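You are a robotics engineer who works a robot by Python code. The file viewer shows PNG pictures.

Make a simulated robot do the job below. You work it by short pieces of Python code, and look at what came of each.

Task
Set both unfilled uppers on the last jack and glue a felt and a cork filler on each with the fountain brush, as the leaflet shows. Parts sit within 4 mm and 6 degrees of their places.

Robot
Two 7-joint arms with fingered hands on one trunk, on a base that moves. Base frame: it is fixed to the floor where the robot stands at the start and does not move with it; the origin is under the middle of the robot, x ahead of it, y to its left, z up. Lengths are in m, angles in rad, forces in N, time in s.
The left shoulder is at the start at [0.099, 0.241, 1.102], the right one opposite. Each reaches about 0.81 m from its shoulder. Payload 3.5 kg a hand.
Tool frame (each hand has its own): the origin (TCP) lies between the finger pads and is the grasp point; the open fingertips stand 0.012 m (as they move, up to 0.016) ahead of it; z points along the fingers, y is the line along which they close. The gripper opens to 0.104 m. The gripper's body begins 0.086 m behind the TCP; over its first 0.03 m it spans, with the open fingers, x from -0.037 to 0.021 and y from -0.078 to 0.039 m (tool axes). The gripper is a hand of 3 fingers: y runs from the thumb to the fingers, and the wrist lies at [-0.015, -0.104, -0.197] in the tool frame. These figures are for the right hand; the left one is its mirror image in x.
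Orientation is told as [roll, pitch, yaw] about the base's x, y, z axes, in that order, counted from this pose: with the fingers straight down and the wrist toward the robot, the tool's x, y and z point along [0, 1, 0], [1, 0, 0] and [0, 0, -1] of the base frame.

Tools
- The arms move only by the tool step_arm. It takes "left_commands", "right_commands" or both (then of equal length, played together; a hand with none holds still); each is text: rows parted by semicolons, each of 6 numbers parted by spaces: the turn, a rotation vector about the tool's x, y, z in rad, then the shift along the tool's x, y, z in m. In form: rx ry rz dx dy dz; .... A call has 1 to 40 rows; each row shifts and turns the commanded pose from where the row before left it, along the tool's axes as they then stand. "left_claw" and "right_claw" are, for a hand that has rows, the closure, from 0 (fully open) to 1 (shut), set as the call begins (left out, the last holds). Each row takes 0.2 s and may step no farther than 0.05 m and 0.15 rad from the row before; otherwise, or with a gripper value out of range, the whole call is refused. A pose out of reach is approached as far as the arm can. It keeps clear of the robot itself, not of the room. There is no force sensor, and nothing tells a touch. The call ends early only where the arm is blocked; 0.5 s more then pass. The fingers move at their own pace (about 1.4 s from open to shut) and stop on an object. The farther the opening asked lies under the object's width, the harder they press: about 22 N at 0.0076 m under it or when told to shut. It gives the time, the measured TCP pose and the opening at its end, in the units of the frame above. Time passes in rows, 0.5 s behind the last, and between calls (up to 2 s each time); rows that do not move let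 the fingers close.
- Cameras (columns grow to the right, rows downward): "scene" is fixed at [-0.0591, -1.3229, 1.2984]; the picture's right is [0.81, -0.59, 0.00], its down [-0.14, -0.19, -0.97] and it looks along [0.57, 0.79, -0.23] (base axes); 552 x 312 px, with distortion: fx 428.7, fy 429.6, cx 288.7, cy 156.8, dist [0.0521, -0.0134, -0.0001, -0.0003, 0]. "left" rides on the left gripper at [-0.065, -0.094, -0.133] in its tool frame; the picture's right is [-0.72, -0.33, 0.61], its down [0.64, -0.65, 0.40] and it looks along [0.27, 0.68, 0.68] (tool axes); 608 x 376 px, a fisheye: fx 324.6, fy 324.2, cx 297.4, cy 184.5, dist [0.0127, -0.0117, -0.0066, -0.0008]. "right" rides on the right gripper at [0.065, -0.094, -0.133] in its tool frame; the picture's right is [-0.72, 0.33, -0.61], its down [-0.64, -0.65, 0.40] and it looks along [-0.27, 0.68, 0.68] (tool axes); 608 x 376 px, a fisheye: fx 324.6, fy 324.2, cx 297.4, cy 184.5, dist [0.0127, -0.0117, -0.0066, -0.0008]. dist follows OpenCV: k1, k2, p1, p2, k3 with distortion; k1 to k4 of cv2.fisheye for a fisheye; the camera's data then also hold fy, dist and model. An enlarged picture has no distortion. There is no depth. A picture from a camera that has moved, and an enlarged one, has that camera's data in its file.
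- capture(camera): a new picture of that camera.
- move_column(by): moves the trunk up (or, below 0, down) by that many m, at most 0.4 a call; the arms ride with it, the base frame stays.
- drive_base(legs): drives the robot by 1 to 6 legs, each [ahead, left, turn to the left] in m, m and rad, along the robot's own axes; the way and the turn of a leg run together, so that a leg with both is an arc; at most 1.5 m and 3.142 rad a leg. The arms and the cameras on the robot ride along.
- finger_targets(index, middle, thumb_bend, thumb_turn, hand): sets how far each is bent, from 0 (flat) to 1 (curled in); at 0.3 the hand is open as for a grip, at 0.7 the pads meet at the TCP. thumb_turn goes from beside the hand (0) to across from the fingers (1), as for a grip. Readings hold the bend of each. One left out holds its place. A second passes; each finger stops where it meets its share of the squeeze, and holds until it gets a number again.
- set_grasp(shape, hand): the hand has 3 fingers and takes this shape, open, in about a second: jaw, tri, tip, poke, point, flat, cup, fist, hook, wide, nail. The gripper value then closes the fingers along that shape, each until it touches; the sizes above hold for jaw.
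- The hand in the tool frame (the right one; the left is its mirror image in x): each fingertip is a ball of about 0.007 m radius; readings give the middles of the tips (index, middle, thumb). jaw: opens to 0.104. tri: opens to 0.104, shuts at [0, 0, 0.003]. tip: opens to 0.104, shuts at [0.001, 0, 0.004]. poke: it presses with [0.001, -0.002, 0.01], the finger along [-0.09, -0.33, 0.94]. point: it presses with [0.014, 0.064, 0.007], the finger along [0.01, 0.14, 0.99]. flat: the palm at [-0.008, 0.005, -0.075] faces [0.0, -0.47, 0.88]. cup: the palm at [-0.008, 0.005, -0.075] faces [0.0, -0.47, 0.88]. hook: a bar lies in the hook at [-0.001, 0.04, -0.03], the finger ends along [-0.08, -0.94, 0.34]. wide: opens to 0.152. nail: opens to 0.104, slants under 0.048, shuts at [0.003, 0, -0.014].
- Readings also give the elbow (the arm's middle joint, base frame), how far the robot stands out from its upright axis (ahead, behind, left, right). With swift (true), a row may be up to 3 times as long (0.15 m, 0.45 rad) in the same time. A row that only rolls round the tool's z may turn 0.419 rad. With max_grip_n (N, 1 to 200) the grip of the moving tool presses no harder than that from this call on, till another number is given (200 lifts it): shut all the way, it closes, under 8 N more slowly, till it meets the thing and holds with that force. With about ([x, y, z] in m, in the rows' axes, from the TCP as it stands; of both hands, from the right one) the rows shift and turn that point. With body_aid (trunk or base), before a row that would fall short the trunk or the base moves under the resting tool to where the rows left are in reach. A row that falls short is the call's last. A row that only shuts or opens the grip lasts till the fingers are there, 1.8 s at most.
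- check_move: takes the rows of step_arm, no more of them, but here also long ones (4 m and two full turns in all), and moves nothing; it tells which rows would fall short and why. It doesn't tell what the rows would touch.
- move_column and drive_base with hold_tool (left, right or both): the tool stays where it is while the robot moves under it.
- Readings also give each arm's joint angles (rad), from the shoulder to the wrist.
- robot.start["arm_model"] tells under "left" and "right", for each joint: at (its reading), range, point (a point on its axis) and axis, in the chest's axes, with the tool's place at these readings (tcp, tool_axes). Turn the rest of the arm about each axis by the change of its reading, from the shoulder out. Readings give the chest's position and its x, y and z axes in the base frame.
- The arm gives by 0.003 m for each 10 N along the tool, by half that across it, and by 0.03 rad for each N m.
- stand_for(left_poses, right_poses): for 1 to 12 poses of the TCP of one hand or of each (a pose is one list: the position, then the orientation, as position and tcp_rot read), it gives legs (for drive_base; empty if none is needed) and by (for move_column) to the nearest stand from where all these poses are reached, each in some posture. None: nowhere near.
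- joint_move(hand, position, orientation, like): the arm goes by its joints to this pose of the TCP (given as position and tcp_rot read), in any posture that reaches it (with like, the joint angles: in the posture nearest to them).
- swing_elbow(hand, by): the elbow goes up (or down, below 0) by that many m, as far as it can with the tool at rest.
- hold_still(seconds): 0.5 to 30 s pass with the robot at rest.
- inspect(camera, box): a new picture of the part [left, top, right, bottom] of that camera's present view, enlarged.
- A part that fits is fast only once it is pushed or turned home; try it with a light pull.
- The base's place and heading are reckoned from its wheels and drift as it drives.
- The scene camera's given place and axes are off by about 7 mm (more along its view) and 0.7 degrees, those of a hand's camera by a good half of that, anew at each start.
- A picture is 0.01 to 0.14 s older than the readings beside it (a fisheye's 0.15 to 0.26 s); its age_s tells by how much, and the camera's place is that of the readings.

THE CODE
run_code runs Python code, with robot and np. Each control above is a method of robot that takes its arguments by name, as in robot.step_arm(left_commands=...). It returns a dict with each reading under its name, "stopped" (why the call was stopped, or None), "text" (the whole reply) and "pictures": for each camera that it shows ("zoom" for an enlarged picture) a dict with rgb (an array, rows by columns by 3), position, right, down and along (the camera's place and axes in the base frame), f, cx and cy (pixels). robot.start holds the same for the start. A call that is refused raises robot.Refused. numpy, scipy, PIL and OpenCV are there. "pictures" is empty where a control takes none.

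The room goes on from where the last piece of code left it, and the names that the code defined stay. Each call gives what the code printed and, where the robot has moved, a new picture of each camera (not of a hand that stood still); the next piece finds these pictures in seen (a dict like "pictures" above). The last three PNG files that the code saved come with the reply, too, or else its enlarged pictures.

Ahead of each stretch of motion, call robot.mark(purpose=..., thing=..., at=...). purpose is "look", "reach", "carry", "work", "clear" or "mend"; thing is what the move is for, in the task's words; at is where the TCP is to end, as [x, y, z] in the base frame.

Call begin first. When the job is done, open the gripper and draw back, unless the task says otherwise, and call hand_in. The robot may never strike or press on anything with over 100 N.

Request:
begin()

```text
The code runs in /workdir/runs/start0.
time: 0.0
left_position: [0.4025, -0.075, 1.3364]
left_tcp_rot: [0.0, 0.0, -0.001]
left_opening: 0.1038
left_shape: jaw
left_bend: [0.3, 0.3, 0.3, 0.97]
left_fingertips: [[-0.0063, 0.0581, 0.0027], [0.0108, 0.0593, 0.0042], [-0.0007, -0.059, 0.0023]]
left_joint angles: [2.784, -0.239, -1.201, 0.733, -1.546, 2.005, -2.1]
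left_elbow: [0.2463, 0.1415, 1.347]
right_position: [0.3663, -0.4327, 1.1581]
right_tcp_rot: [-0.001, 0.0, -0.001]
right_opening: 0.1035
right_shape: jaw
right_bend: [0.3, 0.3, 0.3, 0.97]
right_fingertips: [[0.0057, 0.0578, 0.0028], [-0.0111, 0.0591, 0.0035], [-0.0002, -0.0593, 0.002]]
right_joint angles: [0.942, 2.206, -0.192, 1.984, 2.136, -1.255, 0.234]
right_elbow: [0.0062, -0.4886, 1.2529]
trunk travel left (down, up): [-0.2, 0.554]
robot x, y, heading: [0.0006, 0.0051, -0.0]
stands out: [0.479, 0.24, 0.304, 0.558]
chest position: [0.0788, -0.0004, 1.1063]
chest axes: [[0.9752, 0.0, -0.2213], [0.0, 1.0, 0.0], [0.2213, 0.0, 0.9752]]
at 0 s; pictures: scene, right, left
```

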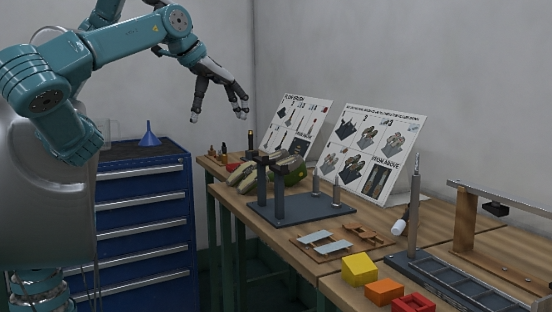

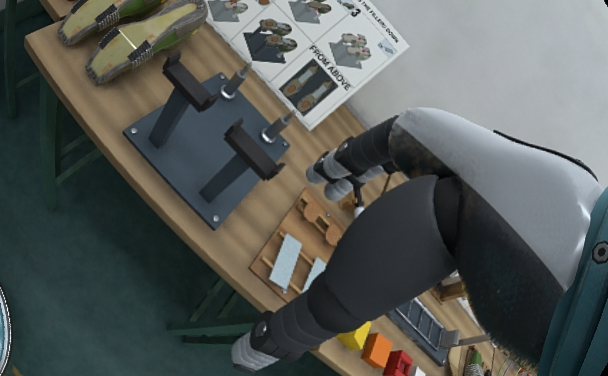

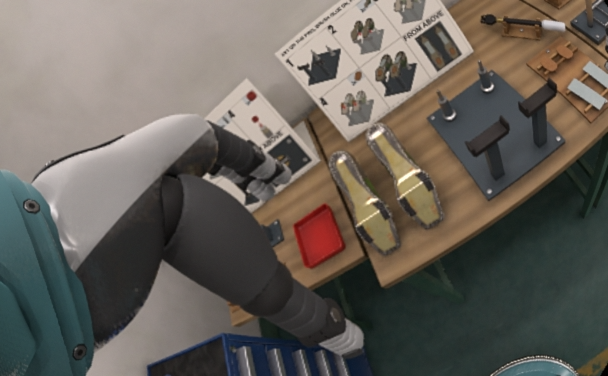

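```python
print(robot.start.keys())
for k,v in robot.start['pictures'].items():
    print(k,{a:(b if a!='rgb' else b.shape) for a,b in v.items()})
print(robot.start['arm_model'])
r=robot.inspect(camera='scene',box=[315,95,435,210])
r=robot.inspect(camera='left',box=[270,0,480,145])
r=robot.inspect(camera='right',box=[200,0,415,135])
print(r['text'])
```

```text
dict_keys(['stopped', 'text', 'time', 'left_position', 'left_tcp_rot', 'left_opening', 'left_shape', 'left_bend', 'left_fingertips', 'left_joint angles', 'left_elbow', 'right_position', 'right_tcp_rot', 'right_opening', 'right_shape', 'right_bend', 'right_fingertips', 'right_joint angles', 'right_elbow', 'trunk travel left (down, up)', 'robot x, y, heading', 'stands out', 'chest position', 'chest axes', 'pictures', 'arm_model'])
scene {'position': array([-0.0591, -1.3229,  1.2984]), 'right': array([ 0.8095, -0.5871,  0.    ]), 'down': array([-0.1359, -0.1873, -0.9729]), 'along': array([ 0.5712,  0.7875, -0.2314]), 'f': 428.7, 'cx': 288.7, 'cy': 156.8, 'fy': 429.6, 'dist': array([ 0.0521, -0.0134, -0.0001, -0.0003,  0.    ]), 'model': 'radial', 'age_s': 0.126, 'rgb': (312, 552, 3)}
right {'position': array([ 0.2733, -0.3675,  1.29  ]), 'right': array([ 0.3265, -0.7195,  0.6131]), 'down': array([-0.6531, -0.6405, -0.4039]), 'along': array([ 0.6832, -0.2685, -0.6789]), 'f': 324.6, 'cx': 297.4, 'cy': 184.5, 'fy': 324.2, 'dist': array([ 0.0127, -0.0117, -0.0066, -0.0008]), 'model': 'fisheye', 'age_s': 0.248, 'rgb': (376, 608, 3)}
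left {'position': array([ 0.3091, -0.1396,  1.4679]), 'right': array([-0.326 , -0.7189, -0.6139]), 'down': array([-0.6512,  0.6415, -0.4056]), 'along': array([ 0.6854,  0.2675, -0.6772]), 'f': 324.6, 'cx': 297.4, 'cy': 184.5, 'fy': 324.2, 'dist': array([ 0.0127, -0.0117, -0.0066, -0.0008]), 'model': 'fisheye', 'age_s': 0.243, 'rgb': (376, 608, 3)}
{'left': {'at': [2.7838, -0.23963, -1.20061, 0.73374, -1.54671, 2.00573, -2.10015], 'range': [[-1.15192, 2.96706], [-0.40143, 2.56563], [-2.56563, 2.56563], [0.03491, 2.51327], [-2.86234, 2.86234], [-2.00713, 2.00713], [-3.00197, 3.00197]], 'point': [[0.02, 0.1735, 0.0], [0.02, 0.2405, 0.0], [0.0508, 0.219, 0.0823], [0.1106, 0.1429, 0.2721], [0.1237, 0.088, 0.3468], [0.1188, -0.0602, 0.4645], [0.1608, -0.0602, 0.429]], 'axis': [[0.0, -1.0, 0.0], [-0.9367, 0.0, 0.3502], [-0.3402, 0.2373, -0.9099], [0.8432, -0.3515, -0.4069], [0.0261, 0.7827, -0.6219], [0.5572, 0.5051, 0.6591], [-0.7637, 0.0001, 0.6456]], 'slides': [False, False, False, False, False, False, False], 'tcp': [0.2643, -0.0753, 0.2953], 'tool_axes': [[0.0, 1.0, -0.0002], [0.9752, 0.0001, 0.2214], [0.2214, -0.0002, -0.9752]]}, 'right': {'at': [0.943, 2.20592, -0.19129, 1.98426, 2.13698, -1.25559, 0.23422], 'range': [[-1.15192, 2.96706], [-0.40143, 2.56563], [-2.56563, 2.56563], [0.03491, 2.51327], [-2.86234, 2.86234], [-2.00713, 2.00713], [-3.00197, 3.00197]], 'point': [[0.02, -0.1735, 0.0], [0.02, -0.2405, 0.0], [-0.0234, -0.3134, 0.0315], [-0.1047, -0.4865, 0.1253], [-0.0349, -0.4894, 0.1877], [0.1231, -0.4477, 0.2833], [0.165, -0.4477, 0.2478]], 'axis': [[0.0, -1.0, 0.0], [-0.5873, 0.0, -0.8093], [-0.4802, -0.805, 0.3485], [-0.5279, 0.5825, 0.618], [0.8344, 0.2202, 0.5053], [0.1497, -0.9728, 0.1767], [0.763, -0.0001, -0.6464]], 'slides': [False, False, False, False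, False, False, False], 'tcp': [0.2684, -0.4326, 0.1139], 'tool_axes': [[0.0004, 1.0, 0.0004], [0.9754, -0.0005, 0.2203], [0.2203, 0.0003, -0.9754]]}}
2.41 times; it has an f, cx and cy of its own
at 0 s; pictures: 002_zoom.png, 003_zoom.png, 004_zoom.png
```

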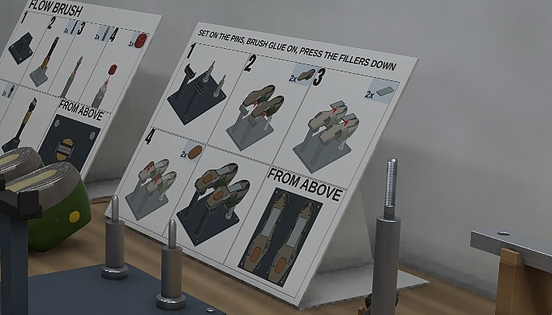

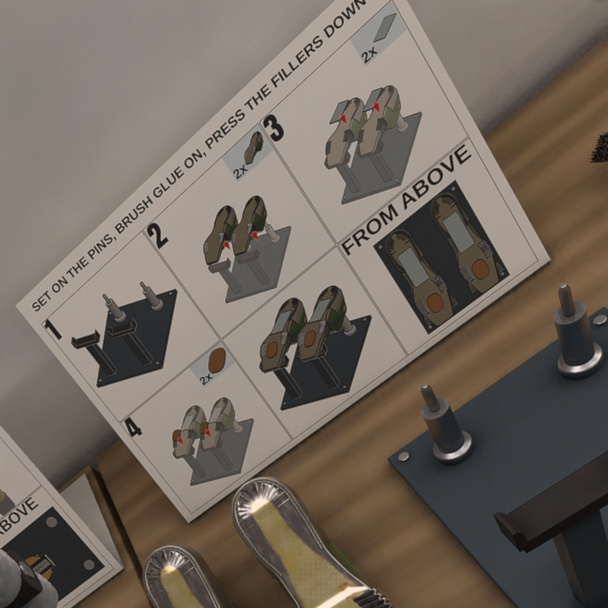

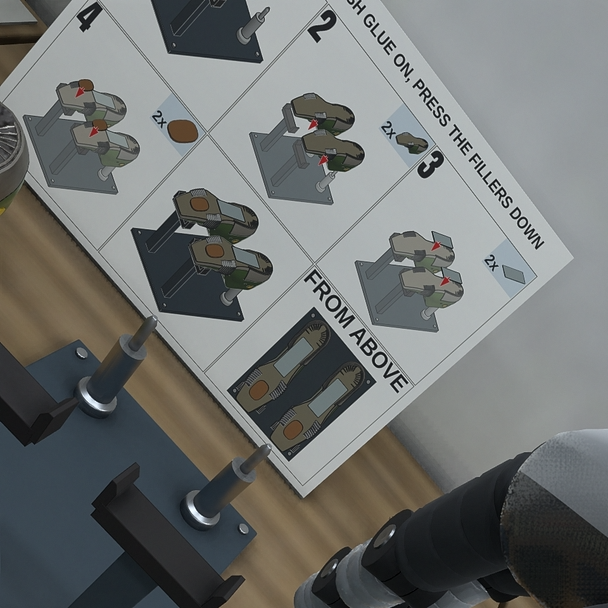

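```python
from PIL import Image
import cv2
Z={}
def zoom(cam,box,name=None):
    r=robot.inspect(camera=cam,box=[int(b) for b in box])
    p=r['pictures']['zoom']
    if name: Z[name]=p
    return p
p=zoom('right',[275,55,345,125],'r_above')
p=zoom('left',[405,10,470,80],'l_above')
p=zoom('right',[240,10,305,75],'r_final')
print({a:(b if a!='rgb' else b.shape) for a,b in p.items()})
```

```text
{'position': array([ 0.2733, -0.3675,  1.29  ]), 'right': array([ 0.3265, -0.7195,  0.6131]), 'down': array([-0.6531, -0.6405, -0.4039]), 'along': array([ 0.6832, -0.2685, -0.6789]), 'f': 2268.1, 'cx': 498.9, 'cy': 1384.5, 'age_s': 0.248, 'rgb': (608, 608, 3)}
at 0 s; pictures: 005_zoom.png, 006_zoom.png, 007_zoom.png
```

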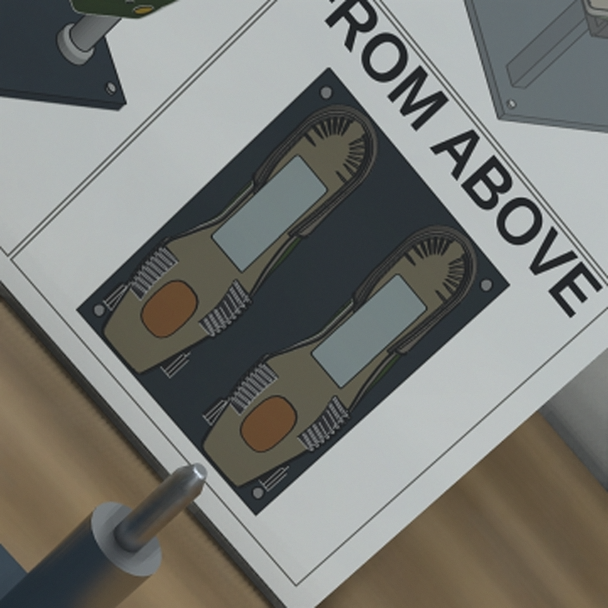

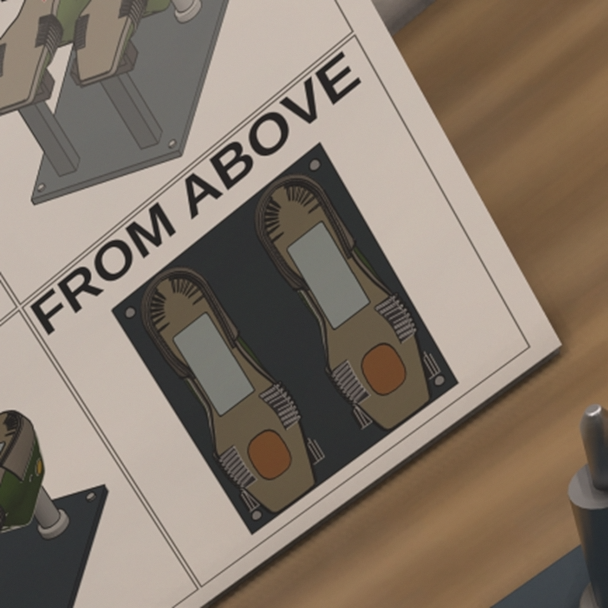

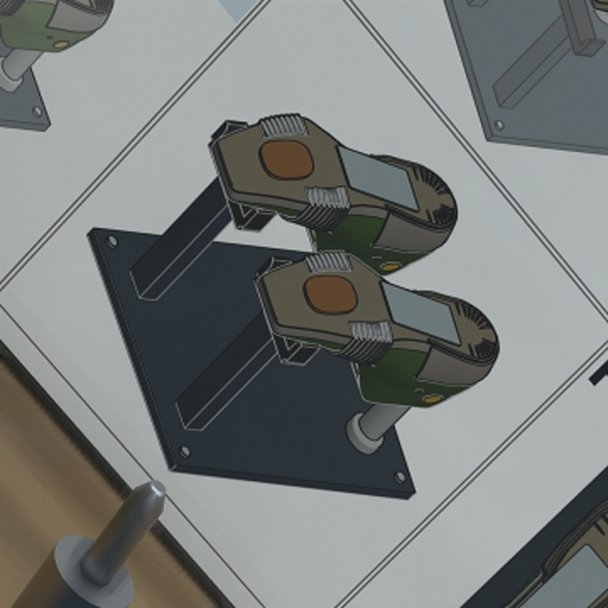

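```python
p=zoom('left',[315,115,460,260],'l_shoes')
p=zoom('left',[470,0,608,130],'l_rack')
p=zoom('right',[240,180,350,300],'r_rack')
```

```text
at 0 s; pictures: 008_zoom.png, 009_zoom.png, 010_zoom.png
```

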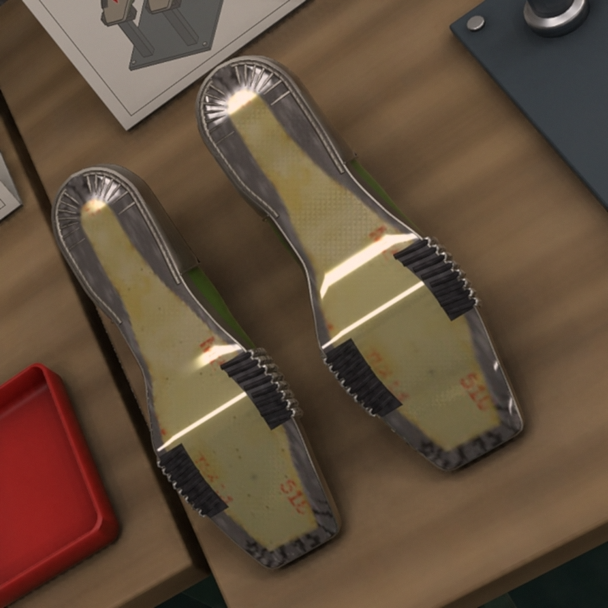

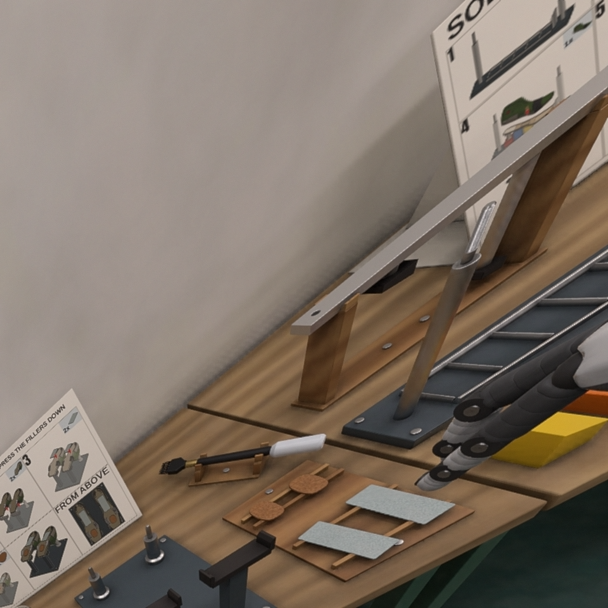

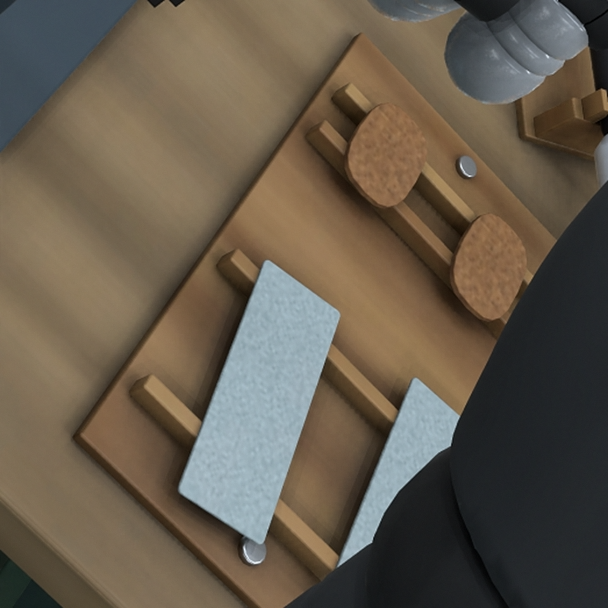

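```python
p=zoom('scene',[215,135,325,200],'s_shoes')
p=zoom('scene',[285,190,415,270],'s_rack')
p=zoom('scene',[360,185,450,245],'s_brush')
```

```text
at 0 s; pictures: 011_zoom.png, 012_zoom.png, 013_zoom.png
```

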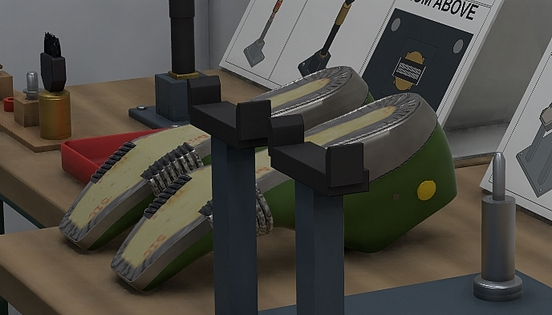

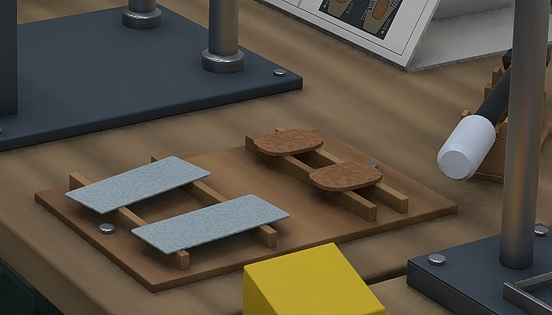

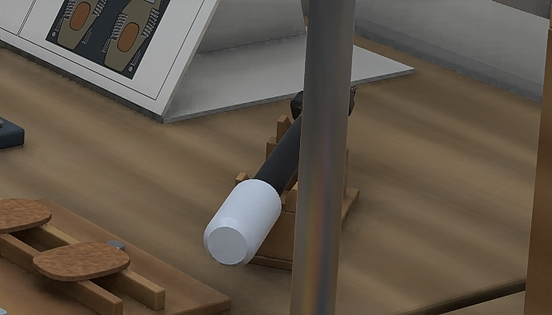

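```python
p=zoom('left',[340,10,400,70],'l_step2')
p=zoom('right',[285,0,345,60],'r_step2')
p=zoom('right',[320,25,390,95],'r_step3')
```

```text
at 0 s; pictures: 014_zoom.png, 015_zoom.png, 016_zoom.png
```

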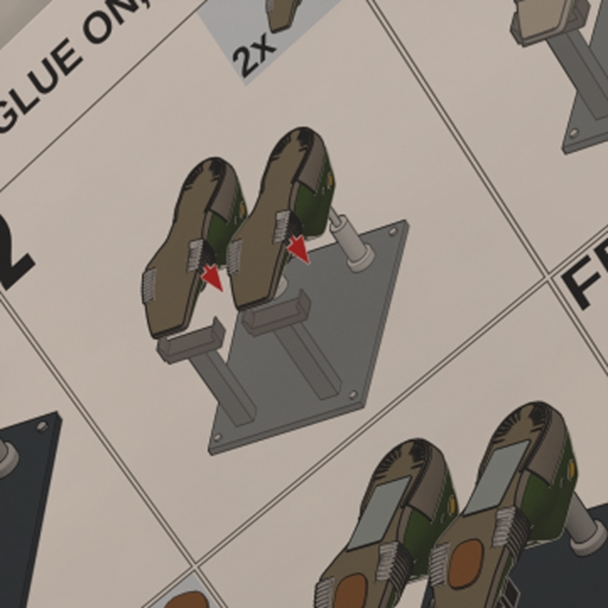

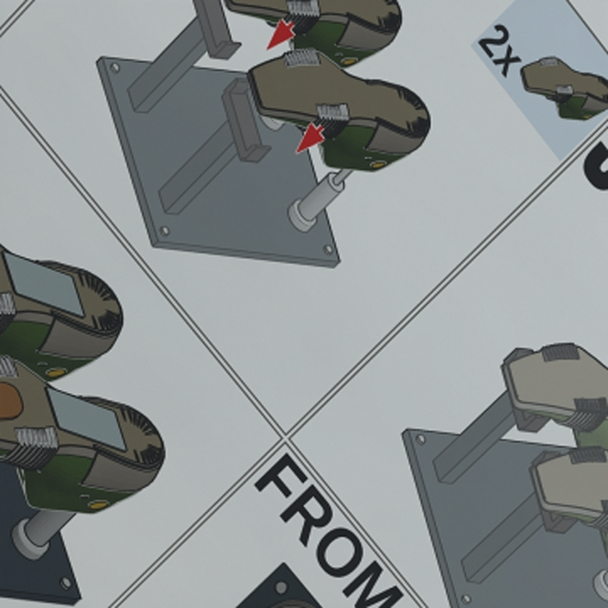

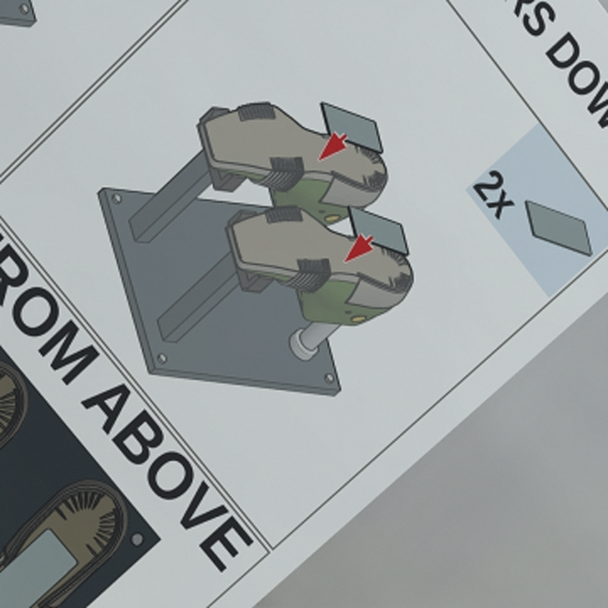

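```python
p=zoom('left',[420,50,570,205],'l_jack')
p=zoom('right',[115,45,305,235],'r_jack')
p=zoom('left',[470,0,575,60],'l_brush')
```

```text
at 0 s; pictures: 017_zoom.png, 018_zoom.png, 019_zoom.png
```

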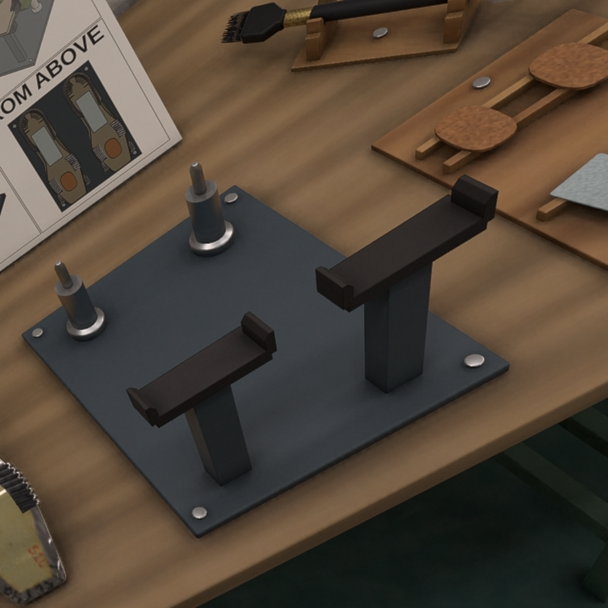

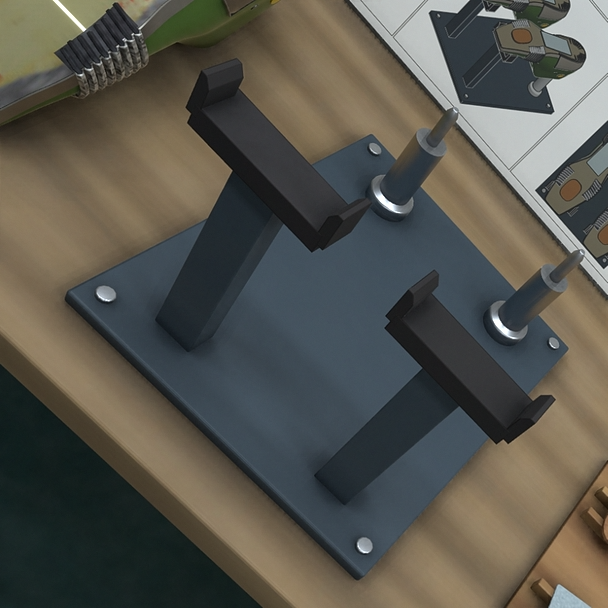

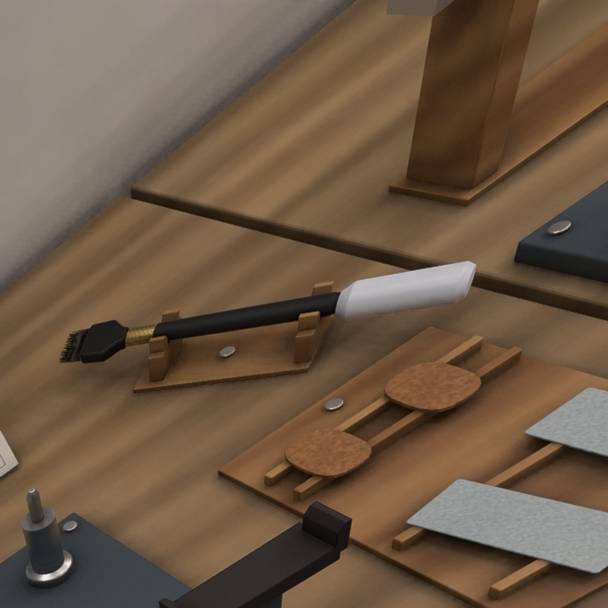

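```python
from scipy.spatial.transform import Rotation as Rot
from scipy.optimize import least_squares
np.set_printoptions(precision=4,suppress=True,linewidth=160)
def camR(p): return np.array([p['right'],p['down'],p['along']]).T
def ray_c(p,uv):
    uv=np.array(uv,float).reshape(-1,2)
    fy=p.get('fy',p['f'])
    K=np.array([[p['f'],0,p['cx']],[0,fy,p['cy']],[0,0,1]])
    m=p.get('model',None)
    if m=='fisheye':
        xy=cv2.fisheye.undistortPoints(uv.reshape(-1,1,2),K,np.array(p['dist'],float)).reshape(-1,2)
    elif m=='radial':
        xy=cv2.undistortPoints(uv.reshape(-1,1,2),K,np.array(p['dist'],float)).reshape(-1,2)
    else:
        xy=(uv-[p['cx'],p['cy']])/[p['f'],fy]
    d=np.c_[xy,np.ones(len(xy))]
    return d/np.linalg.norm(d,axis=1,keepdims=True)
def ray(p,uv):
    d=ray_c(p,uv)@camR(p).T
    return d/np.linalg.norm(d,axis=1,keepdims=True)
def proj(p,X):
    X=np.array(X,float).reshape(-1,3)
    c=(X-p['position'])@np.linalg.inv(camR(p)).T
    fy=p.get('fy',p['f']); m=p.get('model',None)
    x=c[:,0]/c[:,2]; y=c[:,1]/c[:,2]
    if m=='fisheye':
        r=np.hypot(c[:,0],c[:,1]); th=np.arctan2(r,c[:,2]); k=p['dist']
        td=th*(1+k[0]*th**2+k[1]*th**4+k[2]*th**6+k[3]*th**8)
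        x=td*c[:,0]/np.maximum(r,1e-12); y=td*c[:,1]/np.maximum(r,1e-12)
    elif m=='radial':
        k1,k2,p1,p2,k3=p['dist']; r2=x*x+y*y
        s=1+k1*r2+k2*r2**2+k3*r2**3
        x,y=x*s+2*p1*x*y+p2*(r2+2*x*x), y*s+p1*(r2+2*y*y)+2*p2*x*y
    return np.c_[p['f']*x+p['cx'],fy*y+p['cy']]
def tri(obs):
    A=np.zeros((3,3));b=np.zeros(3)
    for p,uv in obs:
        d=ray(p,uv)[0];M=np.eye(3)-np.outer(d,d);A+=M;b+=M@p['position']
    X=np.linalg.solve(A,b)
    res=[np.linalg.norm(np.cross(X-p['position'],ray(p,uv)[0])) for p,uv in obs]
    return X,np.array(res)
def onz(p,uv,z):
    d=ray(p,uv); t=(z-p['position'][2])/d[:,2]
    return (p['position']+t[:,None]*d).squeeze()
Z['s_jack']=zoom('scene',[240,140,365,235])
lj,rj=Z['l_jack'],Z['r_jack']
for n,a,b in [('scr_farL',(38,333),(375,149)),('scr_farR',(231,198),(553,343)),('scr_nearL',(199,513),(106,294)),('scr_nearR',(474,360),(365,545)),('pinL',(59,264),(455,111)),('pinR',(195,166),(581,253))]:
    print(n,*tri([(lj,a),(rj,b)]))
```

```text
scr_farL [ 0.7999 -0.2824  0.8519] [0.0032 0.0032]
scr_farR [ 0.7827 -0.4738  0.8453] [0.0039 0.0039]
scr_nearL [ 0.5649 -0.2514  0.8465] [0.0001 0.0001]
scr_nearR [ 0.5469 -0.4464  0.8347] [0.001 0.001]
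pinL [ 0.7665 -0.314   0.9476] [0.0034 0.0034]
pinR [ 0.756  -0.4329  0.9435] [0.0044 0.0044]
at 0 s; pictures: 020_zoom.png
```

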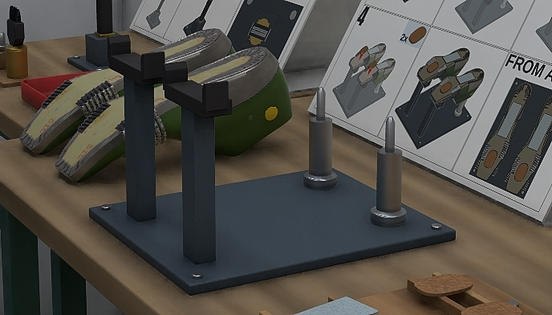

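```python
from PIL import ImageDraw
import copy
CUR={k:v for k,v in robot.start['pictures'].items()}
POSE_ID={'scene':0,'left':0,'right':0}
def zoom_at(cam,X,half=None,uv=None):
    p=CUR[cam]; H,W=p['rgb'].shape[:2]
    u,v=proj(p,X)[0] if uv is None else uv
    hw=half or (40 if cam!='scene' else 40); hh=hw if cam!='scene' else int(hw*0.57)
    l=int(np.clip(round(u-hw),0,W-2*hw)); t=int(np.clip(round(v-hh),0,H-2*hh))
    z=zoom(cam,[l,t,l+2*hw,t+2*hh]); z['cam']=cam; z['pid']=POSE_ID[cam]
    return z
TILES=[]
def montage(items,fn,size=200,scale=1.0,cols=6,cross=True):
    # items: (label, picture, center uv)
    global TILES
    TILES=[]
    rows=(len(items)+cols-1)//cols
    M=Image.new('RGB',(cols*size,rows*size))
    for i,(lab,p,c) in enumerate(items):
        c=np.array(c,float)
        A=np.array([[1/scale,0,c[0]-size/2/scale],[0,1/scale,c[1]-size/2/scale]])
        im=cv2.warpAffine(p['rgb'],A,(size,size),flags=cv2.INTER_CUBIC|cv2.WARP_INVERSE_MAP)
        im=Image.fromarray(im); d=ImageDraw.Draw(im)
        d.text((2,2),f'{i}:{lab}',fill=(255,255,0))
        if cross:
            h=size//2
            for a,b in [((h-14,h),(h-6,h)),((h+6,h),(h+14,h)),((h,h-14),(h,h-6)),((h,h+6),(h,h+14))]: d.line([a,b],fill=(255,0,0))
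        d.rectangle([0,0,size-1,size-1],outline=(0,0,0))
        ox,oy=(i%cols)*size,(i//cols)*size
        M.paste(im,(ox,oy)); TILES.append((lab,p,A,ox,oy))
    M.save(fn)
def pick(i,x,y):
    lab,p,A,ox,oy=TILES[i]
    return lab,p,A@np.array([x-ox,y-oy,1.0])
P0={'scr_farL':[0.7999,-0.2824,0.8519],'scr_farR':[0.7827,-0.4738,0.8453],'scr_nearL':[0.5649,-0.2514,0.8465],'scr_nearR':[0.5469,-0.4464,0.8347],'pinL':[0.7665,-0.314,0.9476],'pinR':[0.756,-0.4329,0.9435]}
items=[]
for cam in ['left','right','scene']:
    for n,X in P0.items():
        z=zoom_at(cam,X); items.append((n,z,proj(z,X)[0]))
montage(items,'m.png')
```

```text
at 0 s; pictures: m.png
```

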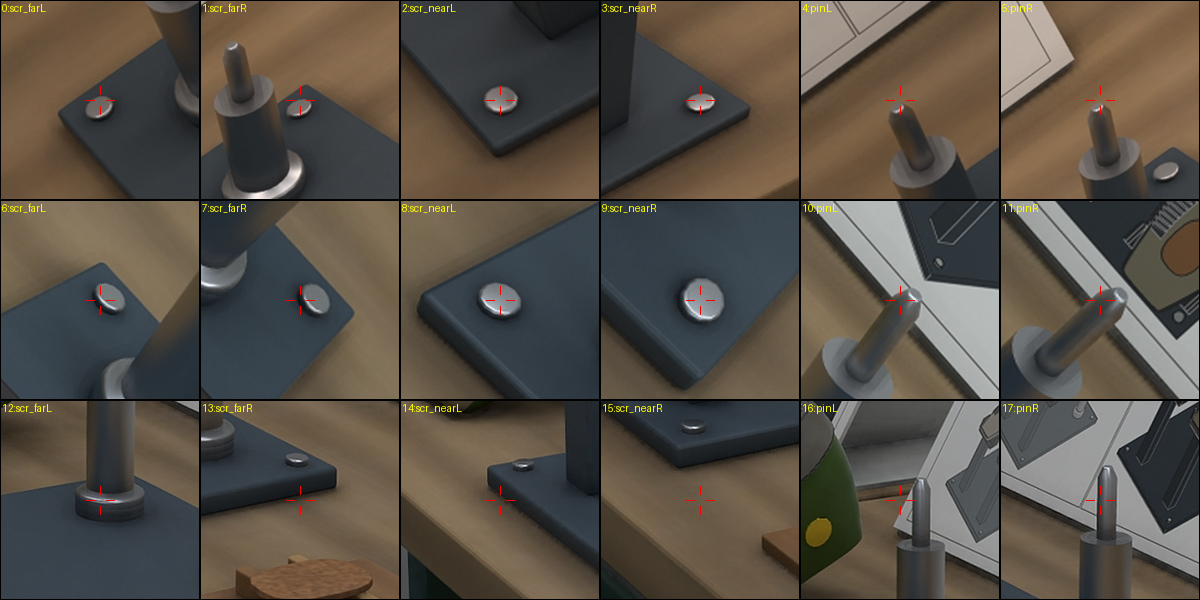

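```python
OBS=[]  # (point name, picture, uv, sigma px)
def add(i,x,y,name=None,s=1.0):
    lab,p,uv=pick(i,x,y); OBS.append((name or lab,p,uv,s))
for i,xy in {0:(99,107),1:(299,107),2:(501,98),3:(701,101),4:(898,107),5:(1100,107),6:(110,297),7:(316,298),8:(500,299),9:(704,298),10:(913,294),11:(1119,293),13:(297,459),14:(523,464),15:(693,426),16:(921,480),17:(1107,467)}.items(): add(i,*xy)
lb,rr,sr=Z['l_brush'],Z['r_rack'],Z['s_rack']
P1={}
for n,obs in {'rk_scrFar':[(lb,(334,404)),(rr,(467,166)),(sr,(372,163))],'rk_scrNear':[(rr,(253,551)),(sr,(107,228))],
  'rk_farL':[(lb,(219,472)),(rr,(358,35))],'rk_nearL':[(rr,(75,435)),(sr,(35,194))],'rk_farR':[(lb,(431,326)),(sr,(458,206))],
  'f1_a':[(lb,(408,521)),(rr,(266,260)),(sr,(173,156))],'f1_b':[(lb,(459,480)),(rr,(341,314)),(sr,(212,173))],'f1_c':[(rr,(262,545)),(sr,(101,212))],'f1_d':[(rr,(178,491)),(sr,(65,193))],
  'f2_a':[(lb,(527,432)),(rr,(415,377)),(sr,(251,194))],'c1':[(lb,(328,451)),(rr,(387,154)),(sr,(289,141))],'c2':[(lb,(433,385)),(rr,(490,266)),(sr,(346,175))]}.items():
    X,res=tri(obs); P1[n]=X; print(n,X,res)
items=[]
for cam in ['left','right','scene']:
    for n in ['rk_scrFar','rk_scrNear','rk_farL','rk_nearL','f1_a','f1_b']:
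        z=zoom_at(cam,P1[n]); items.append((n,z,proj(z,P1[n])[0]))
montage(items,'m.png')
```

```text
rk_scrFar [ 0.7095 -0.6254  0.8561] [0.0084 0.0061 0.0077]
rk_scrNear [ 0.5085 -0.604   0.8612] [0.006 0.006]
rk_farL [ 0.7416 -0.5657  0.8309] [0.0044 0.0044]
rk_nearL [ 0.5073 -0.5321  0.8563] [0.0071 0.0071]
rk_farR [ 0.7147 -0.6924  0.8521] [0.0058 0.0058]
f1_a [ 0.5994 -0.5562  0.8648] [0.007  0.0062 0.008 ]
f1_b [ 0.6014 -0.5913  0.8649] [0.0082 0.0068 0.008 ]
f1_c [ 0.5067 -0.6009  0.8708] [0.0058 0.0058]
f1_d [ 0.5054 -0.5664  0.8701] [0.0066 0.0066]
f2_a [ 0.5995 -0.6295  0.8659] [0.0078 0.0065 0.0071]
c1 [ 0.6756 -0.5839  0.8658] [0.0074 0.0057 0.0075]
c2 [ 0.6653 -0.645   0.8667] [0.0079 0.0062 0.0071]
at 0 s; pictures: m.png
```

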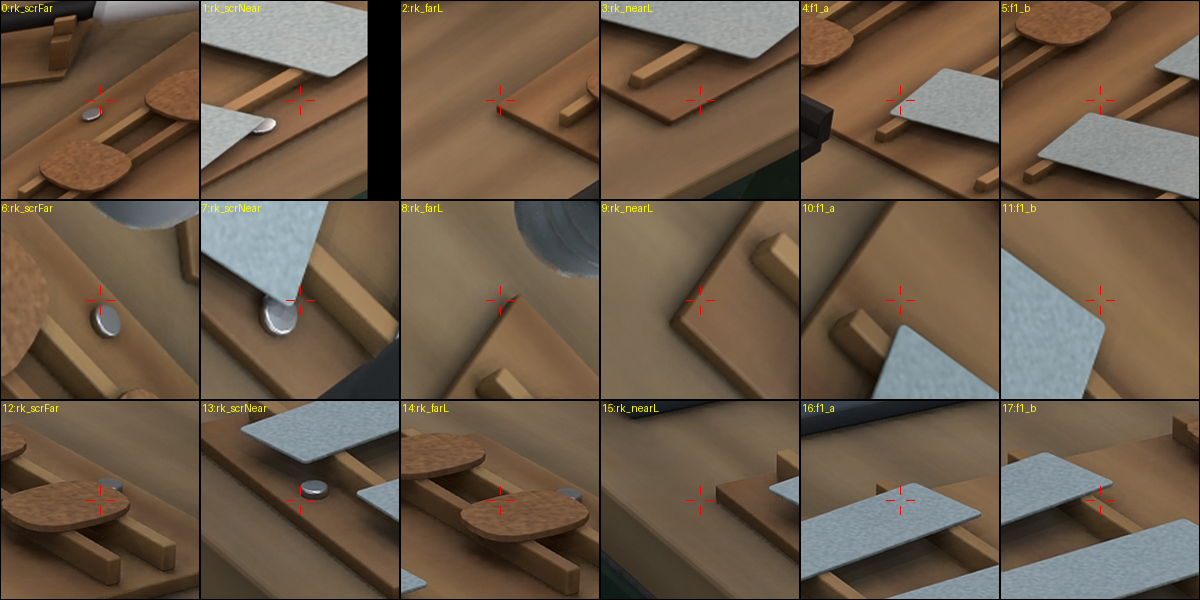

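```python
for i,xy,s in [(0,(91,113),1),(1,(264,123),1.5),(2,(497,104),2),(3,(670,120),2),(4,(889,113),2),(5,(1090,112),2),(6,(107,320),1),(7,(281,316),1.5),(8,(519,295),2),(9,(674,318),2),(10,(902,323),2),(11,(1106,324),2),(12,(110,485),1.5),(13,(314,487),1),(15,(716,487),2),(16,(914,482),2),(17,(1114,482),2)]: add(i,*xy,s=s)
CAMS=['scene','left','right']
CORR={c:np.zeros(6) for c in CAMS}; PCORR={}
def corr_pic(p,corr=None,pc=None):
    corr=CORR[p['cam']] if corr is None else corr
    q=dict(p); R=camR(p)
    U,_,Vt=np.linalg.svd(R); R=U@Vt
    R2=R@Rot.from_rotvec(corr[3:]).as_matrix(); pos=p['position']+R@corr[:3]
    if pc is None: pc=PCORR.get((p['cam'],p.get('pid')),None)
    if pc is not None:
        R2=Rot.from_rotvec(pc[3:]).as_matrix()@R2; pos=pos+pc[:3]
    q['position']=pos; q['right'],q['down'],q['along']=R2.T
    return q
CONS=[]  # functions of points dict -> residual list
PTS={}
def BA(verbose=True,pose_sig=(0.0005,0.0015)):
    global CORR,PCORR
    names=sorted({o[0] for o in OBS})
    for n in names:
        if n not in PTS:
            ob=[(corr_pic(p),uv) for m,p,uv,s in OBS if m==n]
            PTS[n]=tri(ob)[0]
    pids=sorted({(p['cam'],p['pid']) for _,p,_,_ in OBS if p['cam']!='scene'})
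    x0=np.concatenate([CORR[c] for c in CAMS]+[PCORR.get(k,np.zeros(6)) for k in pids]+[PTS[n] for n in names])
    npd=len(pids)
    def unpack(x):
        C={c:x[6*i:6*i+6] for i,c in enumerate(CAMS)}
        PC={k:x[18+6*i:24+6*i] for i,k in enumerate(pids)}
        P={n:x[18+6*npd+3*i:21+6*npd+3*i] for i,n in enumerate(names)}
        return C,PC,P
    rays=[ray_c(p,uv)[0] for n,p,uv,s in OBS]
    def f(x):
        C,PC,P=unpack(x); r=[]; cache={}
        for (n,p,uv,s),rc in zip(OBS,rays):
            k=(p['cam'],p['pid'])
            if k not in cache:
                q=corr_pic(p,C[p['cam']],PC.get(k,np.zeros(6))); cache[k]=(q['position'],camR(q))
            pos,R=cache[k]; c=(P[n]-pos)@R; c/=np.linalg.norm(c)
            r+=list(np.cross(c,rc)*p['f']/s)
        for c in CAMS:
            sp,sr_=(0.007/1.5,0.012/1.5) if c=='scene' else (0.004/1.5,0.007/1.5)
            r+=list(C[c][:3]/sp)+list(C[c][3:]/sr_)
        for k in pids: r+=list(PC[k][:3]/pose_sig[0])+list(PC[k][3:]/pose_sig[1])
        for g in CONS: r+=list(g(P))
        return np.array(r)
    sol=least_squares(f,x0,x_scale=1e-3)
    C,PC,P=unpack(sol.x); CORR=C; PCORR.update(PC); PTS.update(P)
    r=sol.fun[:3*len(OBS)].reshape(-1,3)
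    cov=np.linalg.inv(sol.jac.T@sol.jac); sd=np.sqrt(np.diag(cov))
    _,_,SD=unpack(sd)
    if verbose:
        for c in CAMS: print(c,C[c])
        for n in names: print(n,P[n],'sd',SD[n])
        bad=[(o[0],o[1]['cam'],o[1]['pid'],round(float(np.linalg.norm(e)),1)) for o,e in zip(OBS,r) if np.linalg.norm(e)>2]
        print('rms',np.sqrt((r**2).sum(1).mean()),bad)
def c_jack(P):
    z=[P[n][2] for n in ['scr_farL','scr_farR','scr_nearL','scr_nearR']]
    return [(a-z[0])/0.0003 for a in z[1:]]+[(P['pinL'][2]-P['pinR'][2])/0.0003,(P['rk_scrFar'][2]-P['rk_scrNear'][2])/0.0003]
CONS.append(c_jack)
BA()
```

```text
scene [-0.0031  0.0032  0.0005  0.0022 -0.0126  0.0006]
left [ 0.0001  0.0002 -0.0054  0.0029  0.005   0.0017]
right [-0.0005 -0.0027  0.0047 -0.0016 -0.0063  0.0003]
f1_a [ 0.5881 -0.5507  0.8719] sd [0.0029 0.0024 0.0032]
f1_b [ 0.5904 -0.5858  0.872 ] sd [0.003  0.0025 0.0031]
pinL [ 0.7517 -0.3147  0.9592] sd [0.0036 0.0025 0.0029]
pinR [ 0.7371 -0.429   0.9594] sd [0.0034 0.0024 0.0029]
rk_farL [ 0.717  -0.5526  0.8587] sd [0.0055 0.0033 0.0054]
rk_nearL [ 0.4997 -0.5232  0.8588] sd [0.0027 0.0023 0.0032]
rk_scrFar [ 0.6956 -0.619   0.863 ] sd [0.0033 0.0026 0.0031]
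rk_scrNear [ 0.5018 -0.5943  0.863 ] sd [0.0027 0.0024 0.0031]
scr_farL [ 0.7831 -0.2839  0.8663] sd [0.0039 0.0027 0.0032]
scr_farR [ 0.7598 -0.4675  0.8664] sd [0.0036 0.0026 0.0032]
scr_nearL [ 0.5526 -0.2542  0.8662] sd [0.0029 0.0025 0.0032]
scr_nearR [ 0.529  -0.4376  0.8662] sd [0.0027 0.0023 0.0032]
rms 0.587198367090617 []
at 0 s; pictures: none, as the robot has not moved
```

```python
def show(p,fn,scale=2,crop=None,grid=50):
    im=p['rgb'] if isinstance(p,dict) else p
    if crop is None: crop=(0,0,im.shape[1],im.shape[0])
    l,t,r,b=crop
    A=np.array([[1/scale,0,l],[0,1/scale,t]])
    o=cv2.warpAffine(im,A,(int((r-l)*scale),int((b-t)*scale)),flags=cv2.INTER_CUBIC|cv2.WARP_INVERSE_MAP)
    Image.fromarray(o).save(fn); return o
ra=Z['r_above']
items=[(n,ra,c) for n,c in [('fL',(326,93)),('fR',(486,286)),('nL',(99,310)),('nR',(259,493)),('cfL',(329,68)),('cfR',(511,286)),('cnL',(76,309)),('cnR',(256,515))]]
la=Z['l_above']
items+=[(n,la,c) for n,c in [('fL',(130,313)),('fR',(315,165)),('nL',(257,515)),('nR',(438,380)),('cfL',(111,309)),('cfR',(321,143)),('cnL',(251,535)),('cnR',(458,384))]]
montage(items,'m.png',size=150,scale=4,cols=8)
```

```text
at 0 s; pictures: m.png
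```

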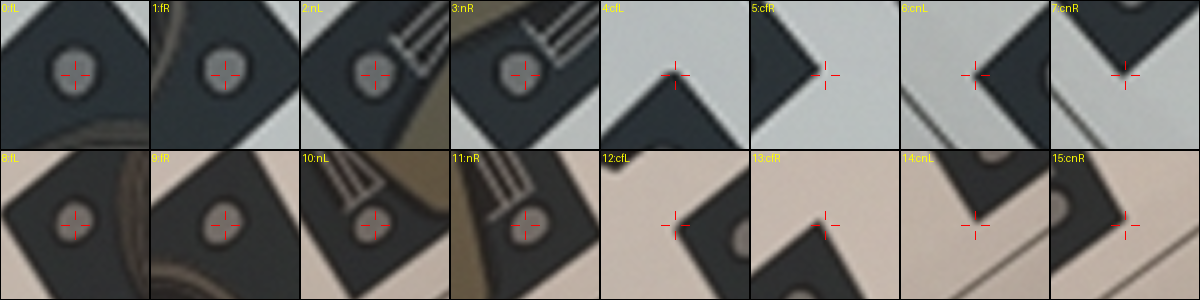

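```python
def jackframe():
    P=PTS
    o=np.mean([P[n] for n in ['scr_farL','scr_farR','scr_nearL','scr_nearR']],0)
    a=(P['scr_farL']+P['scr_farR']-P['scr_nearL']-P['scr_nearR'])/2
    b=(P['scr_farL']-P['scr_farR']+P['scr_nearL']-P['scr_nearR'])/2
    yaw=(np.arctan2(a[1],a[0])*np.dot(a,a)+np.arctan2(-b[0],b[1])*np.dot(b,b))/(np.dot(a,a)+np.dot(b,b))
    return o,yaw,np.linalg.norm(a),np.linalg.norm(b)
JO,JYAW,JL,JW=jackframe(); print(JO,np.degrees(JYAW),JL,JW)
def Rz(a): return Rot.from_rotvec([0,0,a]).as_matrix()
def toJ(X): 
    X=np.array(X); return (X-[JO[0],JO[1],0])@Rz(JYAW)
def fromJ(X): return np.array(X)@Rz(JYAW).T+[JO[0],JO[1],0]
print(toJ(PTS['pinL']),toJ(PTS['pinR']))
LEAF={'r':[pick(i,*xy)[2] for i,xy in {0:(75,72),1:(225,70),2:(374,74),3:(521,73)}.items()],'l':[pick(i,*xy)[2] for i,xy in {8:(74,222),9:(223,222),10:(372,224),11:(529,223)}.items()]}
S=3.6
def leafpx(u,v): return [ (0.11-v)*1000*S,(0.14-u)*1000*S]
def rectleaf(k,p):
    dst=np.array([leafpx(JL/2,JW/2),leafpx(JL/2,-JW/2),leafpx(-JL/2,JW/2),leafpx(-JL/2,-JW/2)],np.float32)
    H=cv2.getPerspectiveTransform(np.array(LEAF[k],np.float32),dst)
    return cv2.warpPerspective(p['rgb'],H,(int(220*S),int(280*S)),flags=cv2.INTER_CUBIC)
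LR=rectleaf('r',ra); LL=rectleaf('l',la)
o=np.clip(LR.astype(float)*1.6,0,255).astype(np.uint8).copy()
for n in ['pinL','pinR']:
    u,v,_=toJ(PTS[n]); cv2.circle(o,tuple(int(a) for a in leafpx(u,v)),5,(255,0,0),1)
Image.fromarray(o).save('leaf.png')
Image.fromarray(np.clip(LL.astype(float)*1.6,0,255).astype(np.uint8)).save('leafl.png')
```

```text
[ 0.6561 -0.3608  0.8663] -7.332381185081986 0.2326237397914177 0.1850202347400379
[0.0889 0.0579 0.9592] [ 0.089  -0.0573  0.9594]
at 0 s; pictures: leaf.png, leafl.png
```

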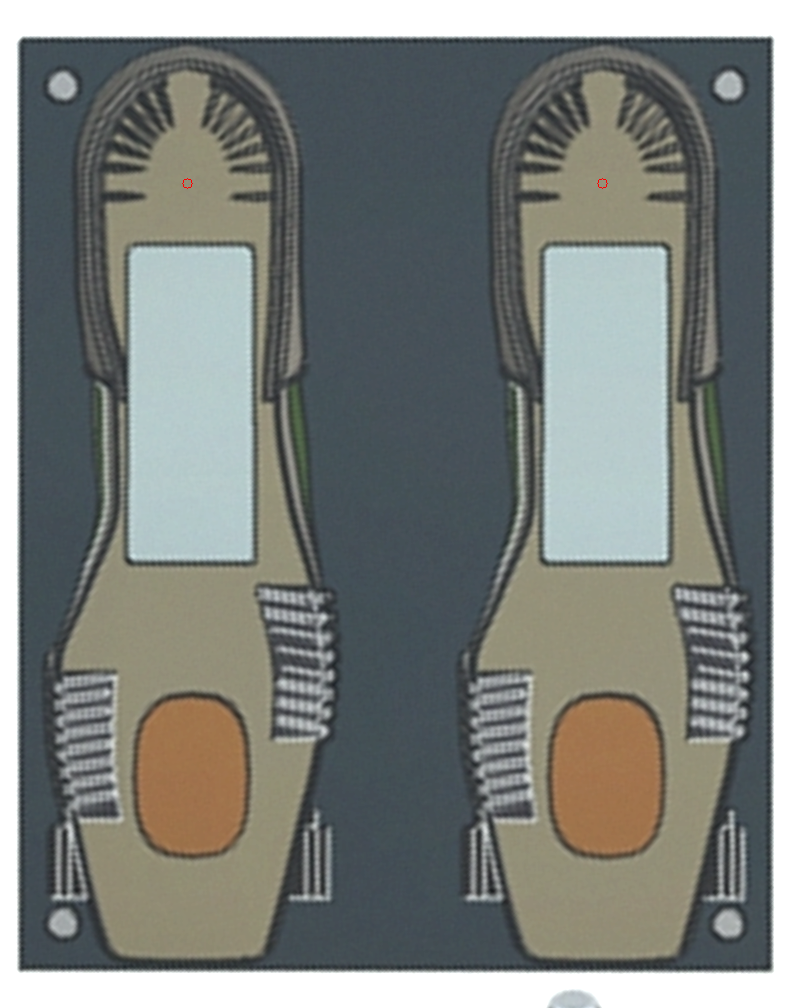

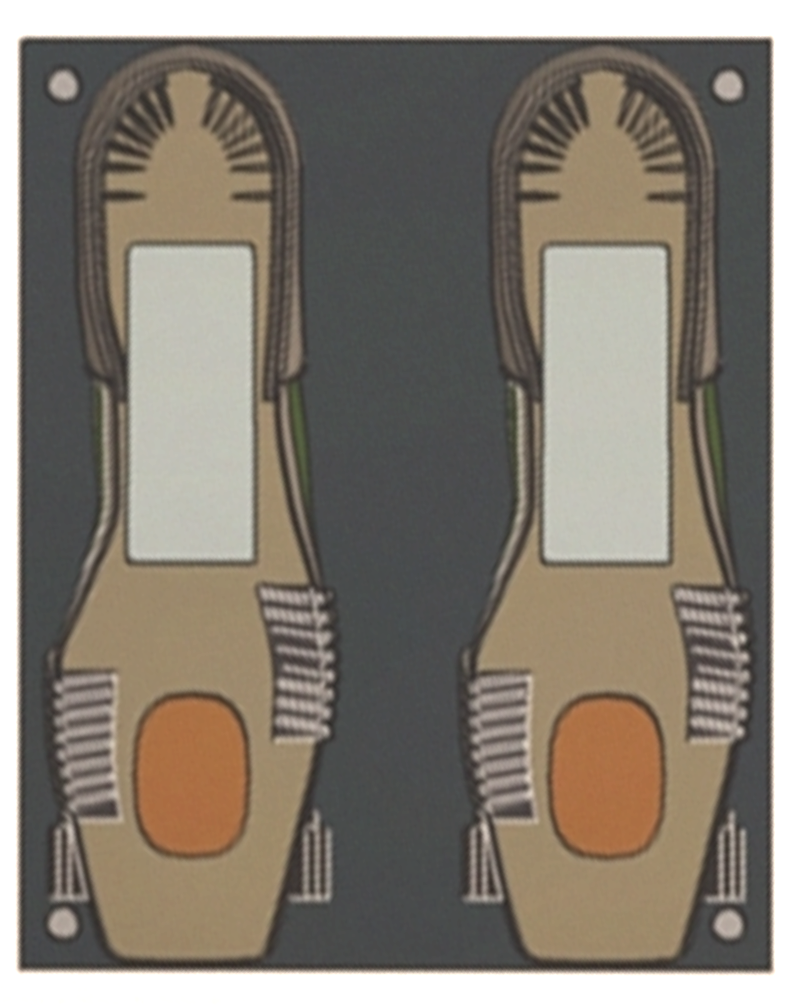

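```python
def zb(cam,box,name):
    z=zoom(cam,box,name); z['cam']=cam; z['pid']=POSE_ID[cam]; return z
for k,p in Z.items():
    p['cam']={'l':'left','r':'right','s':'scene'}[k[0]]; p['pid']=0
zb('right',[50,0,210,100],'r_shoes')
zb('left',[355,115,455,235],'l_shoeA')
zb('left',[320,145,415,260],'l_shoeB')
show(Z['r_shoes'],'a.png',scale=1.7); show(Z['l_shoeA'],'b.png',scale=1.7); show(Z['l_shoeB'],'c.png',scale=1.7)
```

```text
at 0 s; pictures: a.png, b.png, c.png
```

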